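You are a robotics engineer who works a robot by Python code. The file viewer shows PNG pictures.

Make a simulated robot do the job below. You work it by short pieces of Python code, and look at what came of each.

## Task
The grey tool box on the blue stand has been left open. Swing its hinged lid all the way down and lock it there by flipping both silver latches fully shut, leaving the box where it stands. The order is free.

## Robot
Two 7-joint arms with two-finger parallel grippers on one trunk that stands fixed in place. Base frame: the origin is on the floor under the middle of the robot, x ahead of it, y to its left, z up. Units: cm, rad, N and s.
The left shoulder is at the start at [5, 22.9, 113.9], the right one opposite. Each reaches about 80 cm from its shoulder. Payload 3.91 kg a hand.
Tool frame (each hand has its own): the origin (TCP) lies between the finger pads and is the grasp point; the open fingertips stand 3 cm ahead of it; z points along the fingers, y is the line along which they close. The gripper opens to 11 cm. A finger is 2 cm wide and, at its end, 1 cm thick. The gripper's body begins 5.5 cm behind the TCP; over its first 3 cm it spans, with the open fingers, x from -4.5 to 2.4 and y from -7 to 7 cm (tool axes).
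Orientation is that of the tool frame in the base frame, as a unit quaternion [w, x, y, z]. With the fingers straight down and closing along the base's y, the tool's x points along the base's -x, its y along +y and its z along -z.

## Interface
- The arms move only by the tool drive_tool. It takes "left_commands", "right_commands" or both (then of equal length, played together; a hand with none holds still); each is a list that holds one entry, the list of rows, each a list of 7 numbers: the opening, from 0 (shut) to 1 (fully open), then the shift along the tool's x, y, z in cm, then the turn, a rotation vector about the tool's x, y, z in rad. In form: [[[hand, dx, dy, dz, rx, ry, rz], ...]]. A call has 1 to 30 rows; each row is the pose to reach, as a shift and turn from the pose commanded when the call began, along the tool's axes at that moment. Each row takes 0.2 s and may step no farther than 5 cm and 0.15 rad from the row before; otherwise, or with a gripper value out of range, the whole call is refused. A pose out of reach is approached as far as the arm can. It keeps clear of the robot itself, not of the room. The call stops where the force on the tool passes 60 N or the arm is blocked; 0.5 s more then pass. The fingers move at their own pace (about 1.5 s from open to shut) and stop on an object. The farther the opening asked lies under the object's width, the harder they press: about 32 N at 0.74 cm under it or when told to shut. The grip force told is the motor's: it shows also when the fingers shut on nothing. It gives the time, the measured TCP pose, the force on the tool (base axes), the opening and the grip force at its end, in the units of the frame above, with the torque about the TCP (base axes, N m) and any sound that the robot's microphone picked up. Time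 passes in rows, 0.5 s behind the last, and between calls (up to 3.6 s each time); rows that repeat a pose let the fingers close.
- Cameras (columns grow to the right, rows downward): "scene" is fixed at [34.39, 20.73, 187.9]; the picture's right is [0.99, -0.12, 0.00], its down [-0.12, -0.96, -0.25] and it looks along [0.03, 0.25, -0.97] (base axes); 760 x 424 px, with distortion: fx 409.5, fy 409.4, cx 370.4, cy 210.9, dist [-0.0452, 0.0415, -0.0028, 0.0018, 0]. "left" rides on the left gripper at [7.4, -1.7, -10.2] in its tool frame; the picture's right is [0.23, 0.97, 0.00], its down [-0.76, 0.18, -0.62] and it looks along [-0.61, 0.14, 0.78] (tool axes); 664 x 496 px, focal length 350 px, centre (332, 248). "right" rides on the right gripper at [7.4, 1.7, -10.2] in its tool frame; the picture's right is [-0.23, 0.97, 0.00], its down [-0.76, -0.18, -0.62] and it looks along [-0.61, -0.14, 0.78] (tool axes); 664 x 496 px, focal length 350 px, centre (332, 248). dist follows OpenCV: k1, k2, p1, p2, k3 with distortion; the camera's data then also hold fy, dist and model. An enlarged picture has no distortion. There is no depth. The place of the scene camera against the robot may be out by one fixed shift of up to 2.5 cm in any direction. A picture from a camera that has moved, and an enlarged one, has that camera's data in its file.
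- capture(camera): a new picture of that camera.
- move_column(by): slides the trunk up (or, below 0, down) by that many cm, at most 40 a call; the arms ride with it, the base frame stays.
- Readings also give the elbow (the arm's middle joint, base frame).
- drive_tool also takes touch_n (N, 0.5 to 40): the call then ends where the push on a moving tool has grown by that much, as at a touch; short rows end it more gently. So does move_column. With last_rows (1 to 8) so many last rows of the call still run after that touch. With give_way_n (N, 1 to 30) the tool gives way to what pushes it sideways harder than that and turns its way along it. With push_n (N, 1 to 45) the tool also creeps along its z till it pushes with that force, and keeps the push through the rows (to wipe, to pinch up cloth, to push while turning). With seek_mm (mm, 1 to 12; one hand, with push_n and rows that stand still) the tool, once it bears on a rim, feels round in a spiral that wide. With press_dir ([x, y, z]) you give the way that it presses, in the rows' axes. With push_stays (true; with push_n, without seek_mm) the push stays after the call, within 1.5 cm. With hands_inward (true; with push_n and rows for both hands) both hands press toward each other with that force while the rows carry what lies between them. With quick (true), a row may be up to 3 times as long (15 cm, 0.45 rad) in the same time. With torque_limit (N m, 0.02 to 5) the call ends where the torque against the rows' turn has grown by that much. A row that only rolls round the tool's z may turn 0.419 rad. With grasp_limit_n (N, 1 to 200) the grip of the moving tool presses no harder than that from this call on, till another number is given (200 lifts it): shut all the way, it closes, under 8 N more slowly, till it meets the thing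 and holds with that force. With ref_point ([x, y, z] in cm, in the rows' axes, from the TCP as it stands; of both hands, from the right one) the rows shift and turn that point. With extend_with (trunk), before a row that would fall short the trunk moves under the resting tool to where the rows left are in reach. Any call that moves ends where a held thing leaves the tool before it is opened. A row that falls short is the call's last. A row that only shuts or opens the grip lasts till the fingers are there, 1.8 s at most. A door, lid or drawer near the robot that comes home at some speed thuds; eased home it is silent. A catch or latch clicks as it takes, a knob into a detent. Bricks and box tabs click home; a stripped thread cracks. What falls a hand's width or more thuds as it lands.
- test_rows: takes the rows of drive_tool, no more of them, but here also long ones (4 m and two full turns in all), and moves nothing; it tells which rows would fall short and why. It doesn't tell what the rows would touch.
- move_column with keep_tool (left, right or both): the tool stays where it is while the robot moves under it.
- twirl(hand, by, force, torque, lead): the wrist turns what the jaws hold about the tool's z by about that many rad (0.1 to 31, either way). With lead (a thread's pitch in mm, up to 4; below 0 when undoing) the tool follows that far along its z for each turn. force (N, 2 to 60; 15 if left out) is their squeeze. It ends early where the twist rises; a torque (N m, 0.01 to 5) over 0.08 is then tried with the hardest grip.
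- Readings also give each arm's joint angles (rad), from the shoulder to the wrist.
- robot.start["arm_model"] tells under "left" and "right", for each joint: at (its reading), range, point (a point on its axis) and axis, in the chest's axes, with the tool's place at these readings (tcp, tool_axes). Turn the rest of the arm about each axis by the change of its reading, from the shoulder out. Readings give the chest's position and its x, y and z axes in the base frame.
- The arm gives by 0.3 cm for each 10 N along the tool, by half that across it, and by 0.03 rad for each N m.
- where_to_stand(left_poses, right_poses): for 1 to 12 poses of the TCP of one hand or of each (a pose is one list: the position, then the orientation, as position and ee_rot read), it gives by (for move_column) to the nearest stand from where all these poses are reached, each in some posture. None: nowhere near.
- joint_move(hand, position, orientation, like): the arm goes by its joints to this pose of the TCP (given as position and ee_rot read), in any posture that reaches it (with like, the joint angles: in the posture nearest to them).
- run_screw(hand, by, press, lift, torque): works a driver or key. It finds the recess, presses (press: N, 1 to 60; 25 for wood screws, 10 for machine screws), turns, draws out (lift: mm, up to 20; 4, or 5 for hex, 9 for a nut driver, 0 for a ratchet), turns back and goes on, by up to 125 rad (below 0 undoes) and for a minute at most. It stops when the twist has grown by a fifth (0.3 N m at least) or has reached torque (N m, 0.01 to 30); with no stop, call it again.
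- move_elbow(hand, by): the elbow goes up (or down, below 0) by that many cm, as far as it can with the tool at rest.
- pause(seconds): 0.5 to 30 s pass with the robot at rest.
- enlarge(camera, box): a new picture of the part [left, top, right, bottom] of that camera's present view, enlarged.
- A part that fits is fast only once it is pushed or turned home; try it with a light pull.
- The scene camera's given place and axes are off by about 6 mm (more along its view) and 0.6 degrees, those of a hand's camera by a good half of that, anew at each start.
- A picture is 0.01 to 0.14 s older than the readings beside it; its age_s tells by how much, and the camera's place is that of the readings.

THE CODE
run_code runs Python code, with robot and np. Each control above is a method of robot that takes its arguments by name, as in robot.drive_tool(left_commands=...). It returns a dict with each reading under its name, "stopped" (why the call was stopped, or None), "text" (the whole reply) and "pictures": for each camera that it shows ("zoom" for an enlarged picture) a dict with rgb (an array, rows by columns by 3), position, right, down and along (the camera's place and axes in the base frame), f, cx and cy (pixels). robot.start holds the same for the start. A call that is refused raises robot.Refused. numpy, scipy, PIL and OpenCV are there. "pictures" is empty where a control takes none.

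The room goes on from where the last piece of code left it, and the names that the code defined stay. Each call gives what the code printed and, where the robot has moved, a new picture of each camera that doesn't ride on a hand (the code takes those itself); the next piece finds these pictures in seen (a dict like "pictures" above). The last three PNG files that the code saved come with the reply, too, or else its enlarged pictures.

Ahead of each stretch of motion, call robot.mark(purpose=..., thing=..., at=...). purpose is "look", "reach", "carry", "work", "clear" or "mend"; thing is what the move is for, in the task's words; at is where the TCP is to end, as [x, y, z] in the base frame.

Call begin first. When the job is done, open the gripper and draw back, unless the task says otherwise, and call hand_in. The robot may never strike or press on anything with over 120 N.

Request:
begin()

```text
The code runs in /workdir/runs/start0.
t: 0.0
left_position: [23.53, 26.28, 122.84]
left_ee_rot: [0.001, -0.001, 1.0, -0.001]
left_force: [-0.5, 0.1, -1.0]
left_torque: [0.01, -0.03, 0.0]
left_finger_gap: 11.0
left_finger_force: 0.1
left_joint angles: [0.19, 2.231, 0.627, 2.105, -0.562, 1.787, -2.325]
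left_elbow: [2.69, 46.5, 133.56]
right_position: [28.73, 1.54, 128.18]
right_ee_rot: [0.0, 0.001, 1.0, 0.002]
right_force: [0.6, -1.1, 1.0]
right_torque: [0.03, -0.01, -0.02]
right_finger_gap: 10.99
right_finger_force: 0.1
right_joint angles: [2.318, 0.164, -1.307, 1.484, -0.815, 1.932, -1.571]
right_elbow: [27.18, -25.86, 135.28]
trunk travel left (down, up): [-35.9, 14.4]
chest position: [0.13, 0.04, 113.79]
chest axes: [[1.0, 0.0004, 0.0], [-0.0004, 1.0, 0.0], [0.0, 0.0, 1.0]]
at 0 s; pictures: scene
```

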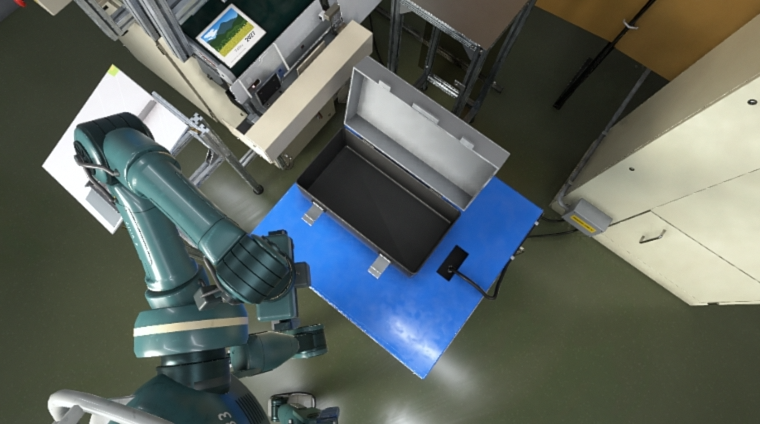

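```python
from PIL import Image
import json
print(robot.start.keys())
for k,v in robot.start.items():
    if k not in ('pictures','text'): print(k, v)
p=robot.start['pictures']['scene']
print({k:v for k,v in p.items() if k!='rgb'})
z=robot.enlarge(camera='scene', box=[270,40,560,300])
print(z['text'])
Z=z['pictures']['zoom']
print({k:v for k,v in Z.items() if k!='rgb'}, Z['rgb'].shape)
Image.fromarray(Z['rgb']).save('z.png')
L0=robot.capture(camera='left')['pictures']['left']; Image.fromarray(L0['rgb']).save('l.png')
R0=robot.capture(camera='right')['pictures']['right']; Image.fromarray(R0['rgb']).save('r.png')
print({k:v for k,v in L0.items() if k!='rgb'})
print({k:v for k,v in R0.items() if k!='rgb'})
```

```text
dict_keys(['stopped', 'text', 't', 'left_position', 'left_ee_rot', 'left_force', 'left_torque', 'left_finger_gap', 'left_finger_force', 'left_joint angles', 'left_elbow', 'right_position', 'right_ee_rot', 'right_force', 'right_torque', 'right_finger_gap', 'right_finger_force', 'right_joint angles', 'right_elbow', 'trunk travel left (down, up)', 'chest position', 'chest axes', 'pictures', 'arm_model'])
stopped None
t 0.0
left_position [23.53, 26.28, 122.84]
left_ee_rot [0.001, -0.001, 1.0, -0.001]
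left_force [-0.5, 0.1, -1.0]
left_torque [0.01, -0.03, 0.0]
left_finger_gap 11.0
left_finger_force 0.1
left_joint angles [0.19, 2.231, 0.627, 2.105, -0.562, 1.787, -2.325]
left_elbow [2.69, 46.5, 133.56]
right_position [28.73, 1.54, 128.18]
right_ee_rot [0.0, 0.001, 1.0, 0.002]
right_force [0.6, -1.1, 1.0]
right_torque [0.03, -0.01, -0.02]
right_finger_gap 10.99
right_finger_force 0.1
right_joint angles [2.318, 0.164, -1.307, 1.484, -0.815, 1.932, -1.571]
right_elbow [27.18, -25.86, 135.28]
trunk travel left (down, up) [-35.9, 14.4]
chest position [0.13, 0.04, 113.79]
chest axes [[1.0, 0.0004, 0.0], [-0.0004, 1.0, 0.0], [0.0, 0.0, 1.0]]
arm_model {'left': {'at': [0.18954, 2.23001, 0.6257, 2.10522, -0.5613, 1.78687, -2.32391], 'range': [[-1.15192, 2.96706], [-0.40143, 2.56563], [-2.56563, 2.56563], [0.03491, 2.51327], [-2.86234, 2.86234], [-2.00713, 2.00713], [-3.00197, 3.00197]], 'point': [[5.0, 16.46, 0.0], [5.0, 22.9, 0.0], [3.93, 30.25, 5.59], [2.84, 46.69, 19.86], [9.78, 40.85, 23.59], [23.43, 26.34, 28.01], [23.44, 26.34, 22.51]], 'axis': [[0.0, -1.0, 0.0], [0.9821, 0.0, 0.1884], [0.1154, -0.7905, -0.6015], [0.6959, 0.4964, -0.5189], [-0.6687, 0.7114, -0.2163], [0.7285, 0.6851, 0.0009], [-0.0021, 0.0009, 1.0]], 'slides': [False, False, False, False, False, False, False], 'tcp': [23.46, 26.33, 9.01], 'tool_axes': [[-1.0, -0.0016, -0.0021], [-0.0016, 1.0, -0.0009], [0.0021, -0.0009, -1.0]]}, 'right': {'at': [2.31762, 0.16336, -1.3069, 1.4844, -0.81437, 1.93173, -1.57167], 'range': [[-1.15192, 2.96706], [-0.40143, 2.56563], [-2.56563, 2.56563], [0.03491, 2.51327], [-2.86234, 2.86234], [-2.00713, 2.00713], [-3.00197, 3.00197]], 'point': [[5.0, -16.46, 0.0], [5.0, -22.9, 0.0], [11.73, -24.41, 6.23], [27.32, -26.04, 21.38], [28.78, -17.55, 26.07], [28.8, 1.52, 33.31], [28.8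, 1.53, 27.81]], 'axis': [[0.0, -1.0, 0.0], [0.6794, 0.0, -0.7338], [0.724, -0.1626, 0.6703], [-0.687, -0.2574, 0.6796], [0.0007, 0.9349, 0.3548], [-1.0, 0.001, -0.0006], [0.0006, 0.0018, -1.0]], 'slides': [False, False, False, False, False, False, False], 'tcp': [28.81, 1.56, 14.31], 'tool_axes': [[-1.0, 0.0002, -0.0006], [0.0002, 1.0, 0.0018], [0.0006, 0.0018, -1.0]]}}
{'position': array([ 34.39,  20.73, 187.9 ]), 'right': array([ 0.9923, -0.1239,  0.    ]), 'down': array([-0.1199, -0.9603, -0.2521]), 'along': array([ 0.0312,  0.2501, -0.9677]), 'f': 409.5, 'cx': 370.4, 'cy': 210.9, 'fy': 409.4, 'dist': array([-0.0452,  0.0415, -0.0028,  0.0018,  0.    ]), 'model': 'radial', 'age_s': 0.057}
1.61 times; it has an f, cx and cy of its own
{'position': array([ 34.39,  20.73, 187.9 ]), 'right': array([ 0.9923, -0.1239,  0.    ]), 'down': array([-0.1199, -0.9603, -0.2521]), 'along': array([ 0.0312,  0.2501, -0.9677]), 'f': 658.7, 'cx': 307.7, 'cy': 276.4, 'age_s': 0.057} (422, 760, 3)
{'position': array([ 16.09,  24.75, 133.01]), 'right': array([-0.2296,  0.9733, -0.0027]), 'down': array([0.7596, 0.1809, 0.6247]), 'along': array([ 0.6085,  0.1414, -0.7808]), 'f': 350.5, 'cx': 332.0, 'cy': 248.0, 'age_s': 0.032}
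{'position': array([ 21.53,   3.35, 138.35]), 'right': array([0.227 , 0.9739, 0.0012]), 'down': array([ 0.7616, -0.1782,  0.6231]), 'along': array([ 0.607 , -0.1406, -0.7821]), 'f': 350.5, 'cx': 332.0, 'cy': 248.0, 'age_s': 0.038}
at 0 s; pictures: z.png, l.png, r.png
```

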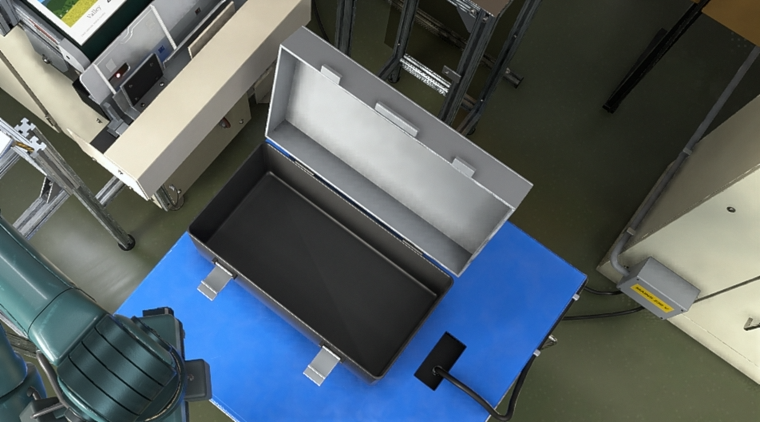

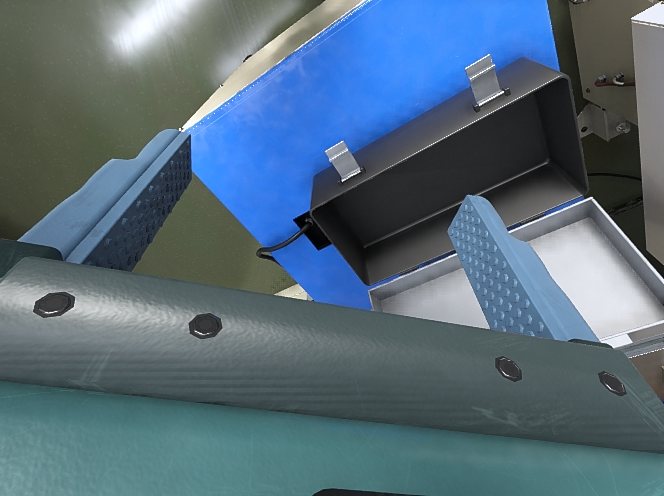

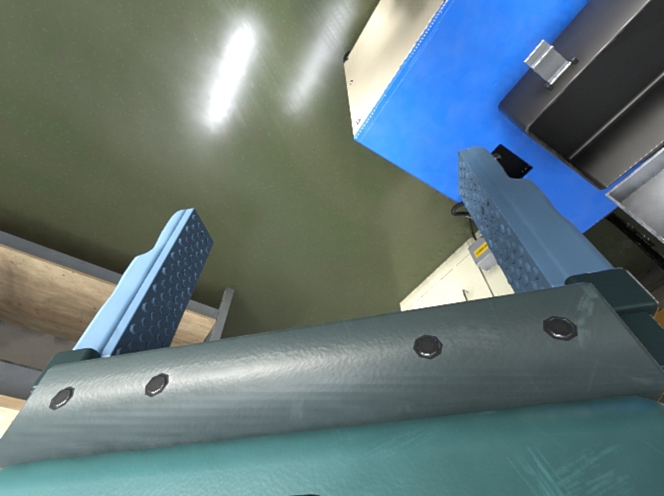

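```python
def zoom(cam, box, name):
    Z=robot.enlarge(camera=cam, box=box)['pictures']['zoom']
    Image.fromarray(Z['rgb']).save(name)
    print(name,{k:v for k,v in Z.items() if k in('f','cx','cy')}, Z['rgb'].shape)
    return Z
S1=zoom('scene',[285,170,435,290],'s1.png')
S2=zoom('scene',[335,50,520,170],'s2.png')
S3=zoom('scene',[360,130,520,290],'s3.png')
```

```text
s1.png {'f': 1431.9, 'cx': 417.0, 'cy': 143.0} (422, 760, 3)
s2.png {'f': 1429.9, 'cx': 179.8, 'cy': 564.1} (422, 760, 3)
s3.png {'f': 1073.4, 'cx': 196.5, 'cy': 212.3} (422, 760, 3)
at 0 s; pictures: s1.png, s2.png, s3.png
```

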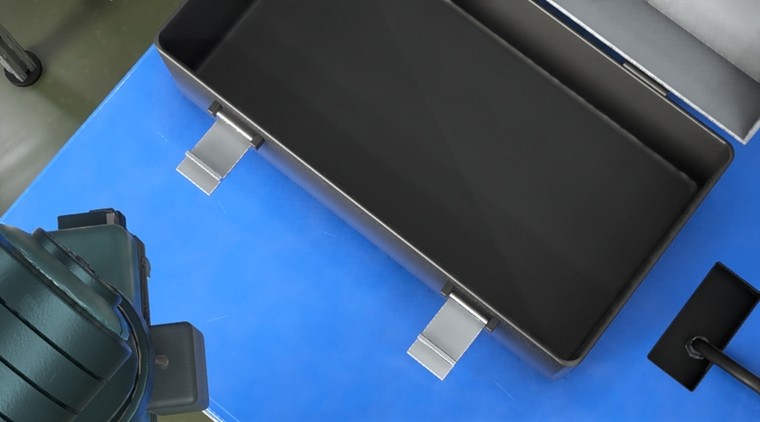

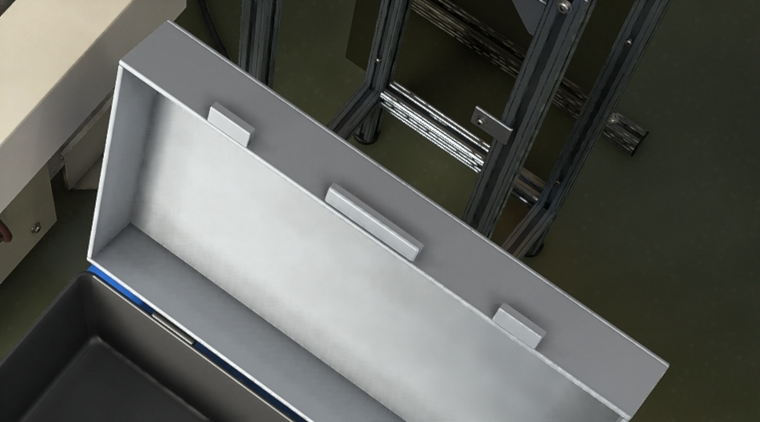

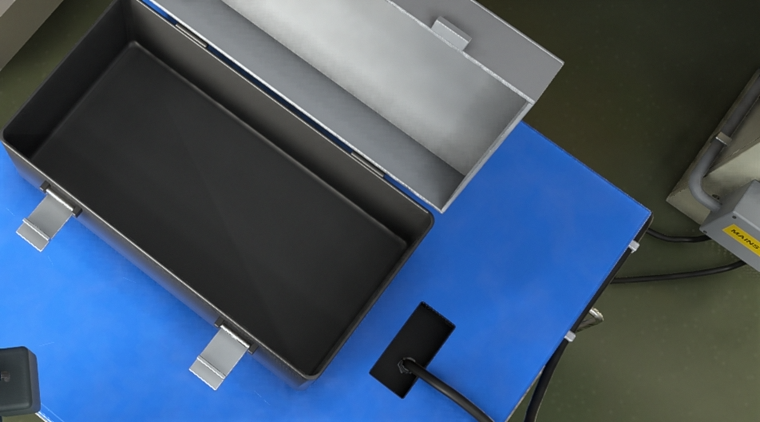

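```python
L1=zoom('left',[300,120,420,230],'l1.png')
L2=zoom('left',[450,40,590,140],'l2.png')
R1=zoom('right',[490,20,630,150],'r1.png')
```

```text
l1.png {'f': 1580.2, 'cx': 205.7, 'cy': 577.2} (496, 664, 3)
l2.png {'f': 1662.2, 'cx': -559.7, 'cy': 997.4} (496, 664, 3)
r1.png {'f': 1337.1, 'cx': -537.9, 'cy': 869.9} (496, 664, 3)
at 0 s; pictures: l1.png, l2.png, r1.png
```

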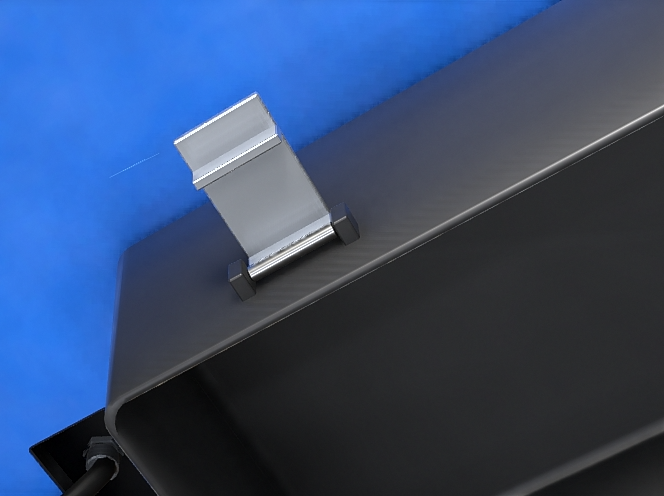

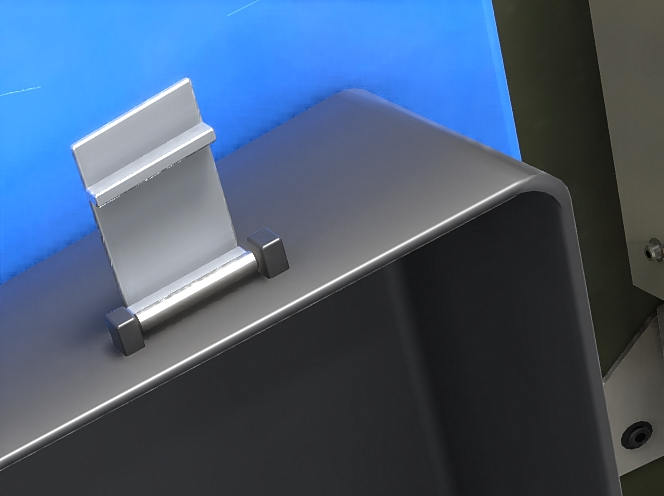

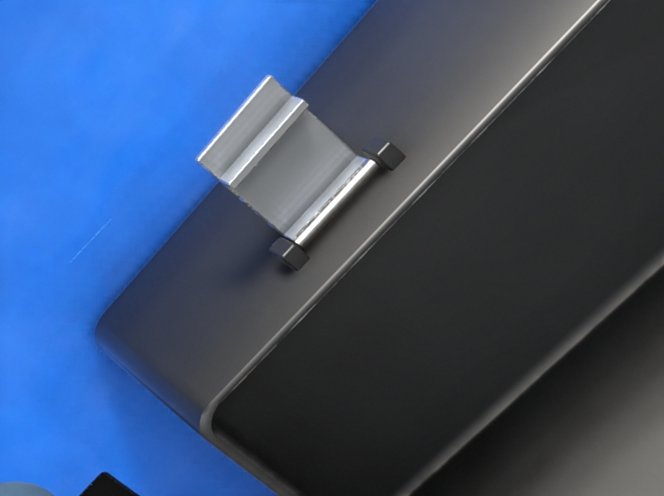

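```python
import cv2
np.set_printoptions(precision=2,suppress=True)
def ray(P,u,v):
    if 'dist' in P and P.get('dist') is not None:
        K=np.array([[P['f'],0,P['cx']],[0,P.get('fy',P['f']),P['cy']],[0,0,1]])
        x,y=cv2.undistortPoints(np.array([[[u,v]]],float),K,np.array(P['dist'],float))[0,0]
    else:
        x,y=(u-P['cx'])/P['f'],(v-P['cy'])/P['f']
    d=np.array(P['along'])+x*np.array(P['right'])+y*np.array(P['down'])
    return np.array(P['position'],float), d/np.linalg.norm(d)
def tri(*obs):
    A=np.zeros((3,3));b=np.zeros(3);rs=[]
    for P,u,v in obs:
        o,d=ray(P,u,v);M=np.eye(3)-np.outer(d,d);A+=M;b+=M@o;rs.append((o,d))
    X=np.linalg.solve(A,b)
    return X,np.array([np.linalg.norm(np.cross(X-o,d)) for o,d in rs])
def atz(P,u,v,z):
    o,d=ray(P,u,v);return o+d*(z-o[2])/d[2]
def proj(P,X):
    X=np.array(X,float)-P['position']
    x,y=X@P['right']/(X@P['along']),X@P['down']/(X@P['along'])
    if P.get('dist') is not None:
        k1,k2,p1,p2,k3=P['dist'];r2=x*x+y*y;f=1+k1*r2+k2*r2**2+k3*r2**3
        x,y=x*f+2*p1*x*y+p2*(r2+2*x*x),y*f+p1*(r2+2*y*y)+2*p2*x*y
    return np.array([P['cx']+P['f']*x,P['cy']+P.get('fy',P['f'])*y])
pts={
'A_tip_out':[(L1,174,141),(R1,197,160),(S1,442,380)],
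'A_tip_in':[(L1,257,93),(R1,270,75),(S1,407,351)],
'A_pin_out':[(L1,252,274),(R1,298,240),(S1,487,321)],
'A_pin_in':[(L1,332,229),(R1,374,164),(S1,451,293)],
'cornerA':[(L1,110,412),(R1,205,424),(S1,571,364)],
'B_tip_in':[(L2,72,146),(S1,209,195)],
'B_tip_out':[(L2,189,78),(S1,177,169)],
'B_pin_in':[(L2,140,322),(S1,251,139)],
'B_pin_out':[(L2,254,259),(S1,218,113)],
'cornerB':[(L2,556,180),(S1,156,41)],
}
for k,o in pts.items():
    print(k,*tri(*o), *( [tri(*o[:2]),tri(o[0],o[2]),tri(o[1],o[2])] if len(o)==3 else []))
L3=zoom('left',[540,160,664,380],'l3.png')
L4=zoom('left',[340,220,500,340],'l4.png')
R2=zoom('right',[560,120,664,260],'r2.png')
```

```text
A_tip_out [38.01 29.17 80.9 ] [0.5  0.69 1.15] (array([38.45, 28.76, 80.47]), array([0.12, 0.12])) (array([37.35, 29.26, 82.9 ]), array([0.73, 0.73])) (array([38.16, 29.76, 79.53]), array([0.87, 0.87]))
A_tip_in [35.74 31.62 80.62] [0.57 0.64 1.18] (array([36.08, 31.14, 80.47]), array([0.09, 0.09])) (array([35.13, 31.61, 82.78]), array([0.78, 0.78])) (array([35.83, 32.34, 79.08]), array([0.84, 0.84]))
A_pin_out [41.82 32.97 81.71] [0.58 0.58 1.14] (array([42.09, 32.46, 81.67]), array([0.01, 0.01])) (array([41.21, 32.98, 83.41]), array([0.78, 0.78])) (array([42.  , 33.68, 80.26]), array([0.79, 0.79]))
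A_pin_in [39.51 35.36 81.69] [0.62 0.6  1.19] (array([39.78, 34.8 , 81.73]), array([0.09, 0.09])) (array([38.92, 35.3 , 83.31]), array([0.84, 0.84])) (array([39.64, 36.1 , 80.37]), array([0.84, 0.84]))
cornerA [47.13 28.85 84.61] [0.46 0.67 1.08] (array([47.64, 28.48, 84.13]), array([0.15, 0.15])) (array([46.48, 29.01, 85.75]), array([0.71, 0.71])) (array([47.35, 29.31, 83.77]), array([0.84, 0.84]))
B_tip_in [21.97 45.55 80.49] [0.91 0.91]
B_tip_out [19.63 48.24 79.59] [0.86 0.86]
B_pin_in [25.72 49.27 81.69] [0.92 0.92]
B_pin_out [23.38 51.92 81.01] [0.89 0.89]
cornerB [19.31 58.1  82.41] [0.74 0.74]
l3.png {'f': 790.1, 'cx': -84.5, 'cy': 198.4} (496, 664, 3)
l4.png {'f': 1448.5, 'cx': -31.7, 'cy': 115.7} (496, 664, 3)
r2.png {'f': 1241.6, 'cx': -512.2, 'cy': 453.5} (496, 664, 3)
at 0 s; pictures: l3.png, l4.png, r2.png
```

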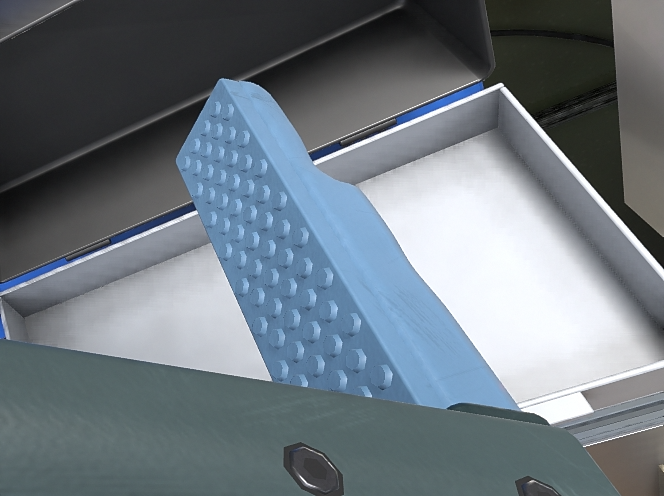

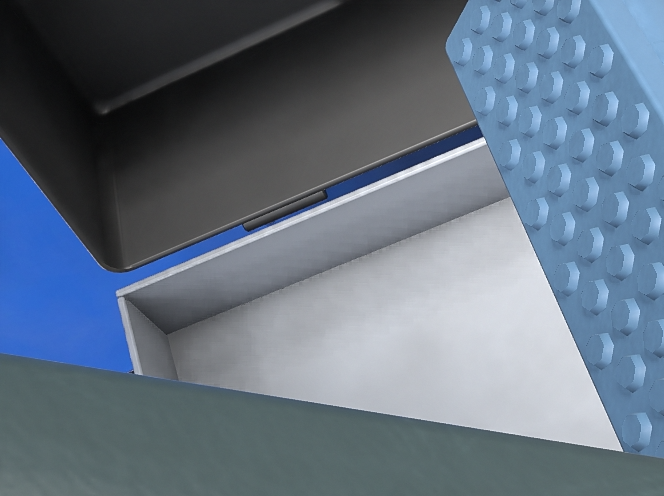

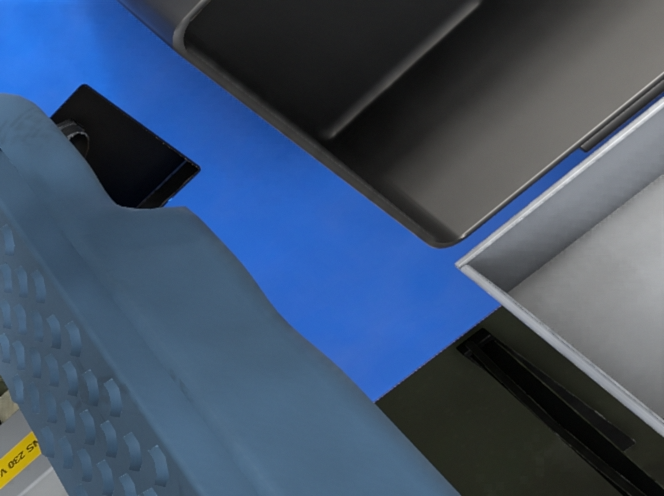

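```python
from scipy.optimize import least_squares
from scipy.spatial.transform import Rotation as Rot
S0=robot.start['pictures']['scene']
pts.update({
'lidrearA':[(L4,117,292),(R2,455,264),(S3,441,212),(S1,745,144)],
'lidrearB':[(L3,502,83),(S2,88,260)],
'hingeA_out':[(L4,245,229),(R2,584,149),(S1,665,95)],
'hingeA_in':[(L4,326,194),(S1,624,66)],
'hingeB_in':[(L3,339,144),(S2,192,342)],
'hingeB_out':[(L3,396,123),(S2,153,316)],
'table_c':[(R0,355,139),(S0,422,379)],
'plate1':[(L1,29,448),(R2,82,85),(S1,647,357)],
'plate2':[(R2,200,166),(S1,718,262)],
'lidinA':[(L4,168,333),(S3,463,175)],
'lidinB':[(L3,498,126),(S2,131,222)],
})
def camid(P):
    p=P['position']
    return 0 if p[2]>180 else (1 if p[1]>15 else 2)
def adj(P,par):
    i=camid(P); t=par[i*6:i*6+3]; R=Rot.from_rotvec(par[i*6+3:i*6+6]).as_matrix()
    Q=dict(P);Q['position']=P['position']+t
    for k in('right','down','along'):Q[k]=R@P[k]
    return Q
names=list(pts)
X0=np.array([tri(*pts[k])[0] for k in names])
def res(x):
    par=x[:18];X=x[18:].reshape(-1,3);r=[]
    for k,Xk in zip(names,X):
        for P,u,v in pts[k]:
            w=1.5 if not k.startswith('corner') else 5
            r+=list((proj(adj(P,par),Xk)-[u,v])/w)
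    r+=list(par[0:3]/1.5)+list(par[3:6]/0.007)
    r+=list(par[6:9]/0.25)+list(par[9:12]/0.004)+list(par[12:15]/0.25)+list(par[15:18]/0.004)
    D=dict(zip(names,X))
    for a,b in [('A_pin_out','B_pin_out'),('A_pin_in','B_pin_in'),('A_pin_in','A_pin_out'),('lidrearA','lidrearB'),('hingeA_out','hingeB_out'),('hingeA_in','hingeB_in'),('cornerA','cornerB'),('lidinA','lidinB'),('plate1','plate2')]:
        r.append((D[a][2]-D[b][2])/0.05)
    return np.array(r)
sol=least_squares(res,np.r_[np.zeros(18),X0.ravel()])
par=sol.x[:18];print(np.round(par.reshape(3,6),4).tolist(), sol.cost)
D=dict(zip(names,sol.x[18:].reshape(-1,3)))
for k in names: print(k,D[k],[np.round(proj(adj(P,par),D[k])-[u,v],1).tolist() for P,u,v in pts[k]])
```

```text
[[1.6387, 1.4069, -0.3842, -0.0236, 0.008, -0.0038], [0.6652, -0.2323, -0.8965, 0.0181, 0.0016, 0.0019], [-0.7107, 0.1933, 0.9072, -0.0047, -0.0112, 0.0028]] 458.9168151499048
A_tip_out [38.64 29.29 80.34] [[-3.5, 0.5], [0.9, -3.8], [4.8, -4.2]]
A_tip_in [36.25 31.65 80.45] [[-2.6, -0.9], [1.4, -1.4], [3.7, -2.9]]
A_pin_out [42.16 32.9  81.95] [[-3.6, 0.6], [2.2, -1.9], [1.1, -2.0]]
A_pin_in [39.87 35.24 81.96] [[-1.9, 1.3], [0.4, -2.7], [1.9, -1.5]]
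cornerA [47.72 28.97 84.19] [[-3.6, 5.9], [-1.0, -8.9], [3.1, -3.8]]
B_tip_in [22.72 44.73 81.72] [[0.6, -0.1], [1.3, 1.3]]
B_tip_out [20.47 47.12 81.58] [[0.4, -0.1], [0.9, 0.8]]
B_pin_in [26.51 48.73 81.98] [[0.1, -1.4], [3.6, -1.0]]
B_pin_out [24.18 51.09 81.97] [[-0.0, -1.1], [2.9, -1.1]]
cornerB [20.2  56.77 84.19] [[-0.5, -0.8], [1.2, -2.1]]
lidrearA [62.28 43.1  85.28] [[-1.2, 6.1], [-3.8, -5.2], [-0.4, -1.6], [-2.3, -3.5]]
lidrearB [34.5  70.98 85.28] [[-1.6, 0.7], [-2.0, -1.2]]
hingeA_out [57.09 47.48 85.29] [[-0.9, 4.4], [-2.3, -3.4], [-2.3, -3.0]]
hingeA_in [54.53 50.33 84.76] [[-2.9, 0.1], [-2.6, -4.4]]
hingeB_in [41.79 63.29 84.76] [[0.4, -0.1], [0.4, 0.3]]
hingeB_out [38.99 65.71 85.29] [[-1.4, -0.1], [-1.0, -1.3]]
table_c [46.4   2.12 76.3 ] [[0.8, -0.7], [0.8, 1.1]]
plate1 [53.91 27.52 77.03] [[20.6, -8.9], [-6.6, 15.5], [0.6, 19.2]]
plate2 [60.   34.86 76.93] [[6.9, 8.7], [-8.6, 9.4]]
lidinA [65.4  46.81 83.94] [[-0.8, 0.4], [-1.2, -1.2]]
lidinB [38.21 74.45 83.94] [[-2.2, 0.2], [-2.0, -1.9]]
at 0 s; pictures: none, as the robot has not moved
```

```python
for k in('plate1','plate2'): pts.pop(k)
names=list(pts)
X0=np.array([tri(*pts[k])[0] for k in names])
def res(x):
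    par=x[:18];X=x[18:].reshape(-1,3);r=[]
    for k,Xk in zip(names,X):
        for P,u,v in pts[k]:
            w=1.5 if not k.startswith('corner') else 5
            r+=list((proj(adj(P,par),Xk)-[u,v])/w)
    r+=list(par[0:3]/1.5)+list(par[3:6]/0.007)
    r+=list(par[6:9]/0.25)+list(par[9:12]/0.004)+list(par[12:15]/0.25)+list(par[15:18]/0.004)
    D=dict(zip(names,X))
    for a,b in [('A_pin_out','B_pin_out'),('A_pin_in','B_pin_in'),('A_pin_in','A_pin_out'),('lidrearA','lidrearB'),('hingeA_out','hingeB_out'),('hingeA_in','hingeB_in'),('cornerA','cornerB'),('lidinA','lidinB')]:
        r.append((D[a][2]-D[b][2])/0.05)
    return np.array(r)
sol=least_squares(res,np.r_[np.zeros(18),X0.ravel()])
par=sol.x[:18];print(np.round(par.reshape(3,6),4).tolist(), sol.cost)
D=dict(zip(names,sol.x[18:].reshape(-1,3)))
for k in names: print(k,D[k],[np.round(proj(adj(P,par),D[k])-[u,v],1).tolist() for P,u,v in pts[k]])
S4=zoom('scene',[345,52,425,112],'s4.png')
S5=zoom('scene',[400,90,480,160],'s5.png')
S6=zoom('scene',[440,130,520,220],'s6.png')
```

```text
[[0.6334, -0.8147, -0.8124, -0.0048, -0.0026, 0.0045], [0.1731, 0.0645, -0.1279, 0.0008, 0.0009, 0.002], [-0.1907, -0.0419, 0.1504, 0.002, 0.001, -0.0023]] 11.970882256391478
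A_tip_out [38.34 28.84 80.65] [[-0.3, 0.8], [-0.3, -1.2], [0.7, -0.5]]
A_tip_in [35.98 31.21 80.67] [[0.1, 0.2], [-0.1, -0.2], [0.1, 0.1]]
A_pin_out [41.99 32.55 81.85] [[-0.3, -1.0], [1.0, 1.4], [-0.9, 0.5]]
A_pin_in [39.7  34.89 81.86] [[0.7, 0.8], [-0.6, -0.7], [0.1, 0.7]]
cornerA [47.52 28.57 84.22] [[-0.6, 2.1], [-0.7, -2.8], [0.9, -0.5]]
B_tip_in [22.44 44.71 80.68] [[0.1, -0.0], [0.2, 0.2]]
B_tip_out [20.12 47.12 80.56] [[-0.3, 0.0], [-0.6, -0.6]]
B_pin_in [26.17 48.4  81.86] [[0.1, -0.4], [1.0, -0.1]]
B_pin_out [23.81 50.76 81.85] [[-0.0, -0.1], [0.3, -0.2]]
cornerB [19.77 56.37 84.22] [[-0.7, 0.0], [-1.4, -1.6]]
lidrearA [62.45 42.97 84.67] [[0.8, -0.2], [-0.5, 0.7], [0.7, 0.8], [-1.0, -0.4]]
lidrearB [34.22 71.11 84.67] [[-0.3, 0.5], [-0.7, -0.1]]
hingeA_out [57.23 47.38 84.67] [[-0.4, -0.2], [0.4, 0.4], [-0.5, -0.2]]
hingeA_in [54.59 50.24 84.4 ] [[-1.5, -0.3], [-0.8, -2.5]]
hingeB_in [41.59 63.27 84.4 ] [[1.7, 0.3], [1.0, 1.6]]
hingeB_out [38.8  65.85 84.67] [[-0.4, -0.6], [0.2, -0.6]]
table_c [46.79  2.02 73.77] [[0.2, -0.2], [0.2, 0.3]]
lidinA [65.71 46.71 83.5 ] [[0.8, -0.6], [1.5, 1.2]]
lidinB [37.94 74.52 83.5 ] [[0.2, 1.1], [-0.8, 0.6]]
s4.png {'f': 2854.1, 'cx': 278.8, 'cy': 1110.8} (422, 760, 3)
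s5.png {'f': 2458.4, 'cx': -38.9, 'cy': 727.1} (422, 760, 3)
s6.png {'f': 1910.6, 'cx': -132.6, 'cy': 377.9} (422, 760, 3)
at 0 s; pictures: s4.png, s5.png, s6.png
```

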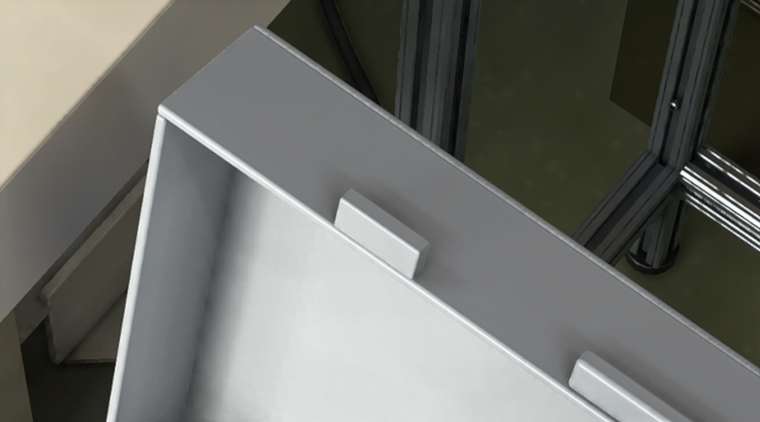

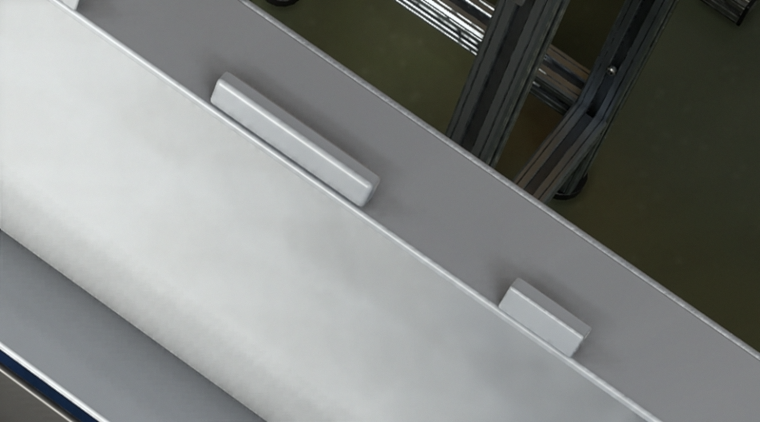

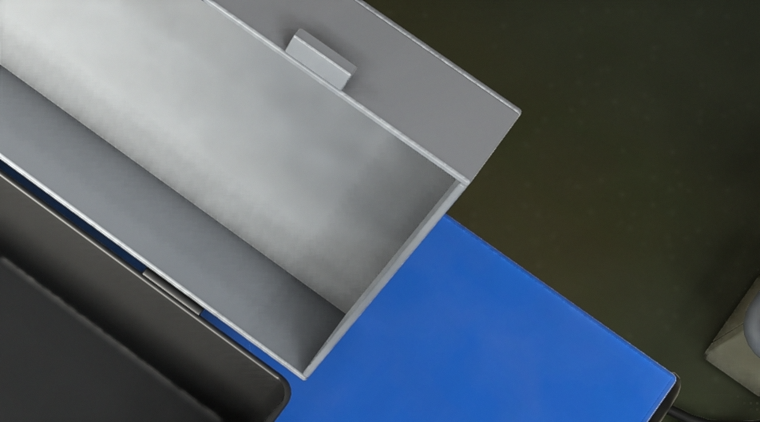

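```python
uu=(D['lidrearB']-D['lidrearA'])+(D['B_pin_out']-D['A_pin_out'])+(D['cornerB']-D['cornerA']);uu[2]=0;uu/=np.linalg.norm(uu)
nn=np.array([uu[1],-uu[0],0]);zz=np.array([0,0,1.])
Bm=np.c_[nn,uu,zz]  # box axes: n back, u left, z up
O=(D['lidrearA']+D['lidrearB'])/2;O[2]=0
h=(D['hingeA_out']+D['hingeB_out']+D['hingeA_in']+D['hingeB_in'])/4
O=O+nn*((h-O)@nn)
tb=lambda X:Bm.T@(np.array(X)-O)
fb=lambda x:O+Bm@np.array(x,float)
print(nn,uu,O)
for k in names: print(k,tb(D[k]))
def atu(P,u,v,U):
    o,d=ray(adj(P,par),u,v);o=tb(o);d=Bm.T@d;return o+d*(U-o[1])/d[1]
def atzb(P,u,v,Z):
    o,d=ray(adj(P,par),u,v);o=tb(o);d=Bm.T@d;return o+d*(Z-o[2])/d[2]
W=19.93
print('cam',tb(adj(S0,par)['position']))
print('front rim B',atu(S4,159,108,W),'top B',atu(S4,257,25,W))
print('front rim A',atu(S6,468,184,-W),'top A',atu(S6,522,111,-W))
for nm,P,u,v in [('rimB',S4,159,108),('rimA',S6,468,184),('topB',S4,257,25),('topA',S6,522,111),('rimL',L3,660,362),('rimL2',L3,540,399)]:
    print(nm,[atzb(P,u,v,z) for z in(100,102,104)])
print('table', [atzb(S0,u,v,73.8) for u,v in[(422,379),(543,210),(255,232),(297,182),(495,176)]])
print('cable', [atzb(S0,u,v,73.8) for u,v in[(452,268),(492,297)]])
print('box rim', [atzb(S1,u,v,84.3) for u,v in[(300,162),(450,277),(650,264),(600,52)]])
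print('box rim L', [atzb(L1,u,v,84.3) for u,v in[(400,247),(600,138)]])
```

```text
[0.71 0.71 0.  ] [-0.71  0.71  0.  ] [48.01 56.72  0.  ]
A_tip_out [-26.56 -12.87  80.65]
A_tip_in [-26.55  -9.53  80.67]
A_pin_out [-21.35 -12.83  81.85]
A_pin_in [-21.32  -9.55  81.86]
cornerA [-20.26 -19.56  84.22]
B_tip_in [-26.58   9.59  80.68]
B_tip_out [-26.51  12.94  80.56]
B_pin_in [-21.32   9.57  81.86]
B_pin_out [-21.33  12.9   81.85]
cornerB [-20.22  19.72  84.22]
lidrearA [  0.49 -19.93  84.67]
lidrearB [ 0.42 19.93 84.67]
hingeA_out [ -0.09 -13.12  84.67]
hingeA_in [ 0.07 -9.24 84.4 ]
hingeB_in [ 0.09  9.18 84.4 ]
hingeB_out [-0.06 12.97 84.67]
table_c [-39.55 -37.81  73.77]
lidinA [  5.44 -19.59  83.5 ]
lidinB [ 5.47 19.71 83.5 ]
cam [-35.21 -16.83 187.09]
front rim B [  5.69  19.93 104.82] top B [ 10.85  19.93 103.46]
front rim A [  5.22 -19.93 105.67] top A [ 10.06 -19.93 105.  ]
rimB [array([  8.08,  22.08, 100.  ]), array([  7.09,  21.19, 102.  ]), array([  6.09,  20.3 , 104.  ])]
rimA [array([  8.04, -20.15, 100.  ]), array([  7.04, -20.07, 102.  ]), array([  6.05, -19.99, 104.  ])]
topB [array([ 12.76,  21.45, 100.  ]), array([ 11.66,  20.57, 102.  ]), array([ 10.56,  19.69, 104.  ])]
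topA [array([ 12.82, -20.12, 100.  ]), array([ 11.72, -20.04, 102.  ]), array([ 10.62, -19.97, 104.  ])]
rimL [array([ 13.49,  19.49, 100.  ]), array([  9.93,  18.3 , 102.  ]), array([  6.37,  17.11, 104.  ])]
rimL2 [array([ 13.7 ,  12.59, 100.  ]), array([ 10.13,  11.82, 102.  ]), array([  6.56,  11.05, 104.  ])]
table [array([-39.54, -37.73,  73.8 ]), array([ 18.62, -38.08,  73.8 ]), array([-37.27,  22.63,  73.8 ]), array([-18.6 ,  22.94,  73.8 ]), array([ 18.62, -21.4 ,  73.8 ])]
cable [array([-11.1 , -27.03,  73.8 ]), array([-10.83, -40.25,  73.8 ])]
box rim [array([-20.82,   5.04,  84.3 ]), array([-20.74,  -8.91,  84.3 ]), array([-11.02, -19.74,  84.3 ]), array([-0.25, -7.32, 84.3 ])]
box rim L [array([-20.71,  -7.47,  84.3 ]), array([-20.77,  -0.22,  84.3 ])]
at 0 s; pictures: none, as the robot has not moved
```

```python
def crop(P,box,s,name):
    im=Image.fromarray(P['rgb']).crop(box);im=im.resize((im.width*s,im.height*s),Image.BICUBIC);im.save(name)
crop(S5,(195,55,395,225),5,'c1.png')
crop(S5,(485,265,605,370),7,'c2.png')
crop(L2,(50,60,310,370),3,'c3.png')
```

```text
at 0 s; pictures: c1.png, c2.png, c3.png
```

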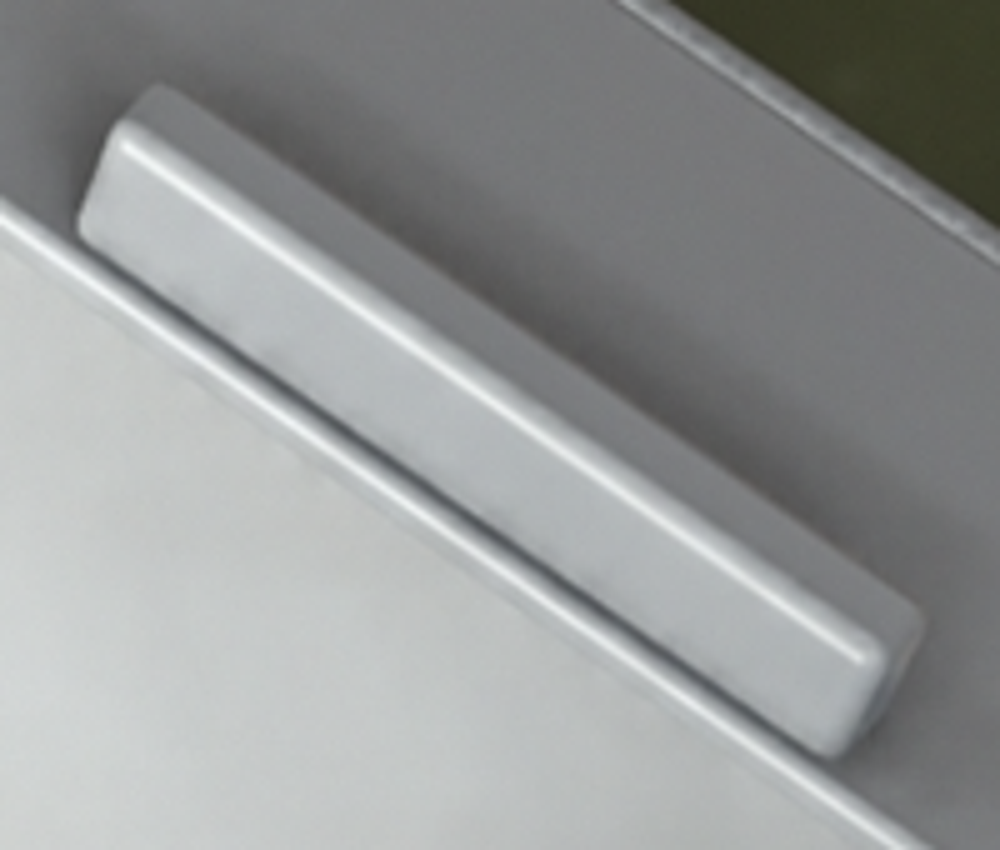

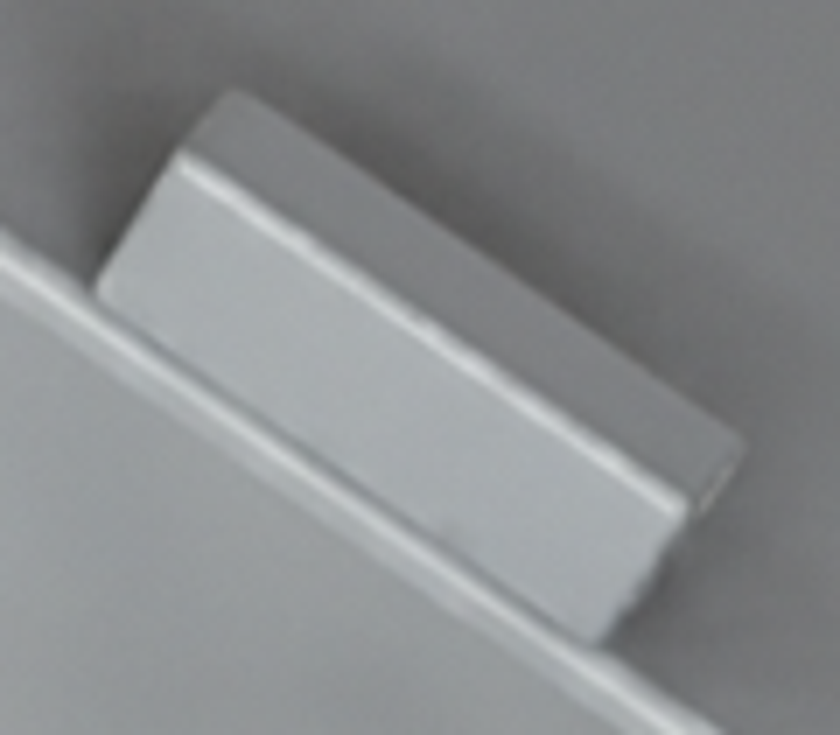

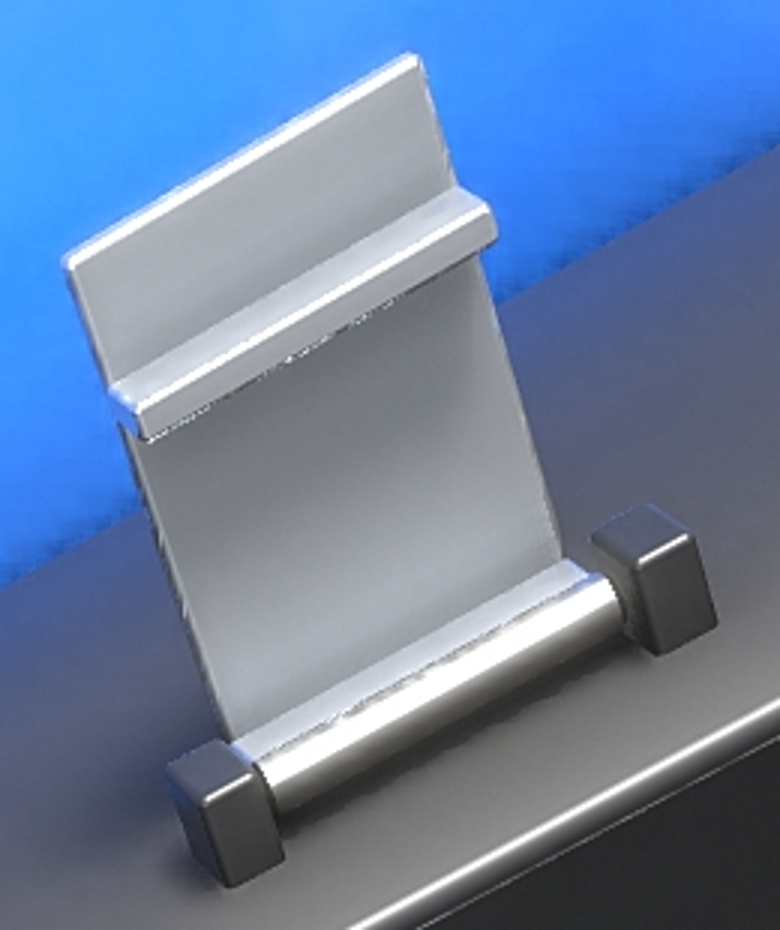

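```python
H=np.array([0,0,84.5]); th0=np.radians(105.4)
er=lambda t:np.array([-np.cos(t),0,np.sin(t)]); eh=lambda t:np.array([np.sin(t),0,np.cos(t)])
def lidpt(P,u,v,r=None,h=None,t=th0):
    o,d=ray(adj(P,par),u,v);o=tb(o)-H;d=Bm.T@d
    e,c=(er(t),r) if r is not None else (eh(t),h)
    X=o+d*(c-o@e)/(d@e);return np.array([X@er(t),X[1],X@eh(t)])
c1=lambda x,y:(S5,195+x/5,55+y/5); c2=lambda x,y:(S5,485+x/7,265+y/7)
print('rim',lidpt(*c1(400,480),r=20.9),'top',lidpt(*c1(830,120),r=20.9))
a=lidpt(*c1(75,232),r=20.9);b=lidpt(*c1(835,763),r=20.9);print('tab base',a,b)
a=lidpt(*c1(118,128),h=a[2]);b=lidpt(*c1(882,662),h=b[2]);print('tab out bottom',a,b)
print('tab out top',lidpt(*c1(160,80),r=a[0]),lidpt(*c1(928,615),r=b[0]))
a=lidpt(*c2(93,293),r=20.9);b=lidpt(*c2(595,648),r=20.9);print('keeper base',a,b)
a=lidpt(*c2(178,156),h=a[2]);b=lidpt(*c2(690,513),h=b[2]);print('k out bottom',a,b)
print('k out top',lidpt(*c2(232,85),r=a[0]),lidpt(*c2(748,440),r=b[0]))
# lid angle from the left camera's view of the front rim
for t in (103,104,105,106,107): print(t,lidpt(L3,600,380,h=0,t=np.radians(t)),lidpt(*c1(400,480),h=0,t=np.radians(t)))
c3=lambda x,y:(L2,50+x/3,60+y/3)
for nm,(x,y),U in [('tip',(66,262),9.57),('ribbase',(110,388),9.57),('ribtop',(138,408),9.57),('ribtop2',(148,441),9.57),('root',(232,740),9.57),('pin',(268,788),9.57),('tip',(417,55),12.9),('ribbase',(458,185),12.9),('ribtop',(490,205),12.9),('root',(565,557),12.9),('pin',(615,598),12.9)]:
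    print(nm,atu(*c3(x,y),U))
AM=robot.start['arm_model']['left']
def fk(q,chest=np.array([0.13,0.04,113.79]),AM=AM):
    R=np.eye(3);t=np.zeros(3);P=[]
    for i in range(7):
        p=np.array(AM['point'][i]);a=np.array(AM['axis'][i]);a=a/np.linalg.norm(a)
        P.append(R@p+t+chest)
        Ri=Rot.from_rotvec(a*(q[i]-AM['at'][i])).as_matrix()
        t=R@(p-Ri@p)+t;R=R@Ri
    return R@np.array(AM['tcp'])+t+chest, R@np.array(AM['tool_axes']).T, np.array(P)
print(fk(robot.start['left_joint angles'])[:2])
print('tcp in box',tb(robot.start['left_position']),tb(robot.start['right_position']))
F1=zoom('left',[0,100,220,290],'f1.png');F2=zoom('left',[430,180,620,360],'f2.png')
S7=zoom('scene',[200,0,560,200],'s7.png')
```

```text
rim [20.9   0.45  0.43] top [20.9  -0.04  5.75]
tab base [20.9   3.55  0.59] [20.9  -3.4   0.59]
tab out bottom [22.06  3.53  0.59] [22.05 -3.38  0.59]
tab out top [22.06  3.56  1.2 ] [22.05 -3.4   1.21]
keeper base [20.9  -9.6   0.44] [ 20.9  -12.77   0.42]
k out bottom [22.09 -9.61  0.44] [ 22.12 -12.79   0.42]
k out top [22.09 -9.58  1.04] [ 22.12 -12.78   1.04]
103 [20.99 13.68  0.  ] [22.44  0.06  0.  ]
104 [20.88 13.78 -0.  ] [21.98  0.17  0.  ]
105 [20.79 13.87 -0.  ] [21.54  0.28  0.  ]
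106 [20.7  13.96 -0.  ] [21.13  0.39 -0.  ]
107 [20.62 14.05 -0.  ] [20.74  0.49  0.  ]
tip [-26.57   9.57  80.75]
ribbase [-25.28   9.57  80.78]
ribtop [-25.32   9.57  81.7 ]
ribtop2 [-24.96   9.57  81.65]
root [-21.47   9.57  80.82]
pin [-21.23   9.57  81.71]
tip [-26.57  12.9   80.77]
ribbase [-25.31  12.9   80.84]
ribtop [-25.3   12.9   81.67]
root [-21.42  12.9   80.73]
pin [-21.36  12.9   81.97]
(array([ 23.59,  26.36, 122.84]), array([[-1., -0.,  0.],
       [-0.,  1.,  0.],
       [-0.,  0., -1.]]))
tcp in box [-38.84  -4.21 122.84] [-52.66 -25.38 128.18]
f1.png {'f': 914.9, 'cx': 866.7, 'cy': 386.4} (496, 664, 3)
f2.png {'f': 965.7, 'cx': -199.8, 'cy': 187.4} (496, 664, 3)
s7.png {'f': 854.9, 'cx': 361.0, 'cy': 443.8} (422, 760, 3)
at 0 s; pictures: f1.png, f2.png, s7.png
```

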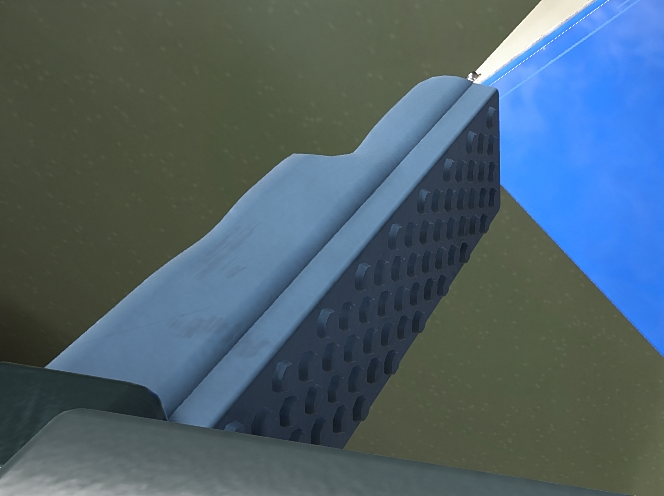

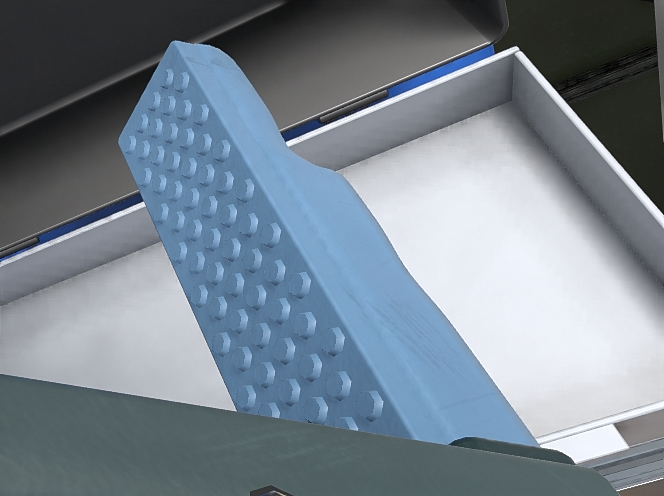

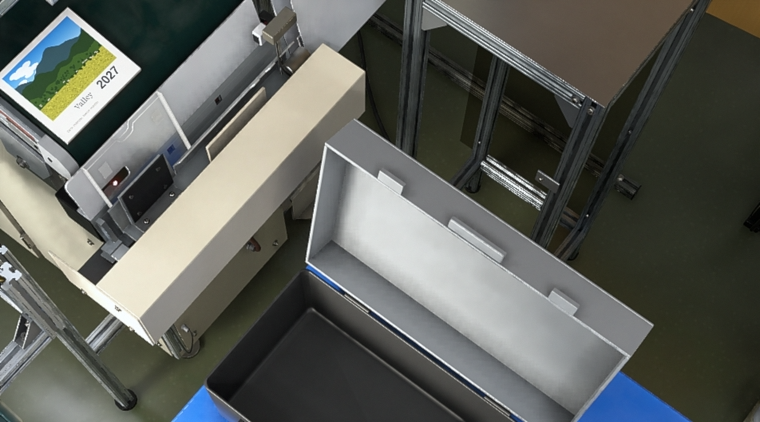

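```python
def quat2R(q): return Rot.from_quat([q[1],q[2],q[3],q[0]]).as_matrix()
def R2quat(R): q=Rot.from_matrix(R).as_quat();return [q[3],q[0],q[1],q[2]]
def toolpt(P,u,v,st,ax,val):
    o,d=ray(P,u,v);R=quat2R(st['left_ee_rot']);o=R.T@(o-st['left_position']);d=R.T@d
    return o+d*(val-o[ax])/d[ax]
st=robot.start
print(toolpt(F2,175,40,st,1,5.5),toolpt(F2,118,143,st,1,5.5),toolpt(F1,499,88,st,1,-5.5),toolpt(F1,501,208,st,1,-5.5))
print([toolpt(F2,u,v,st,0,1.0) for u,v in[(175,40),(215,46),(240,70),(286,146),(342,173),(410,275),(535,440)]])
print([toolpt(F1,u,v,st,0,1.0) for u,v in[(499,88),(460,76),(420,83),(354,152),(293,154),(205,237),(48,368)]])
S8=zoom('scene',[20,40,300,260],'s8.png')
L5=zoom('left',[530,0,664,280],'l5.png')
```

```text
[1.67 5.5  2.35] [-0.28  5.5   2.38] [ 1.62 -5.5   2.51] [-0.3  -5.5   2.51]
[array([1.  , 6.32, 3.81]), array([1.  , 7.08, 3.91]), array([1.  , 7.27, 3.22]), array([1.  , 7.18, 1.11]), array([1.  , 7.87, 0.67]), array([ 1.  ,  7.79, -1.43]), array([ 1.  ,  7.89, -3.9 ])]
[array([ 1.  , -5.92,  3.86]), array([ 1.  , -6.55,  3.99]), array([ 1.  , -6.95,  3.44]), array([ 1.  , -6.88,  1.02]), array([ 1.  , -7.47,  0.66]), array([ 1.  , -7.4 , -1.42]), array([ 1.  , -7.45, -3.77])]
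s8.png {'f': 773.9, 'cx': 748.2, 'cy': 325.7} (422, 760, 3)
l5.png {'f': 620.8, 'cx': 75.9, 'cy': 439.3} (496, 664, 3)
at 0 s; pictures: s8.png, l5.png
```

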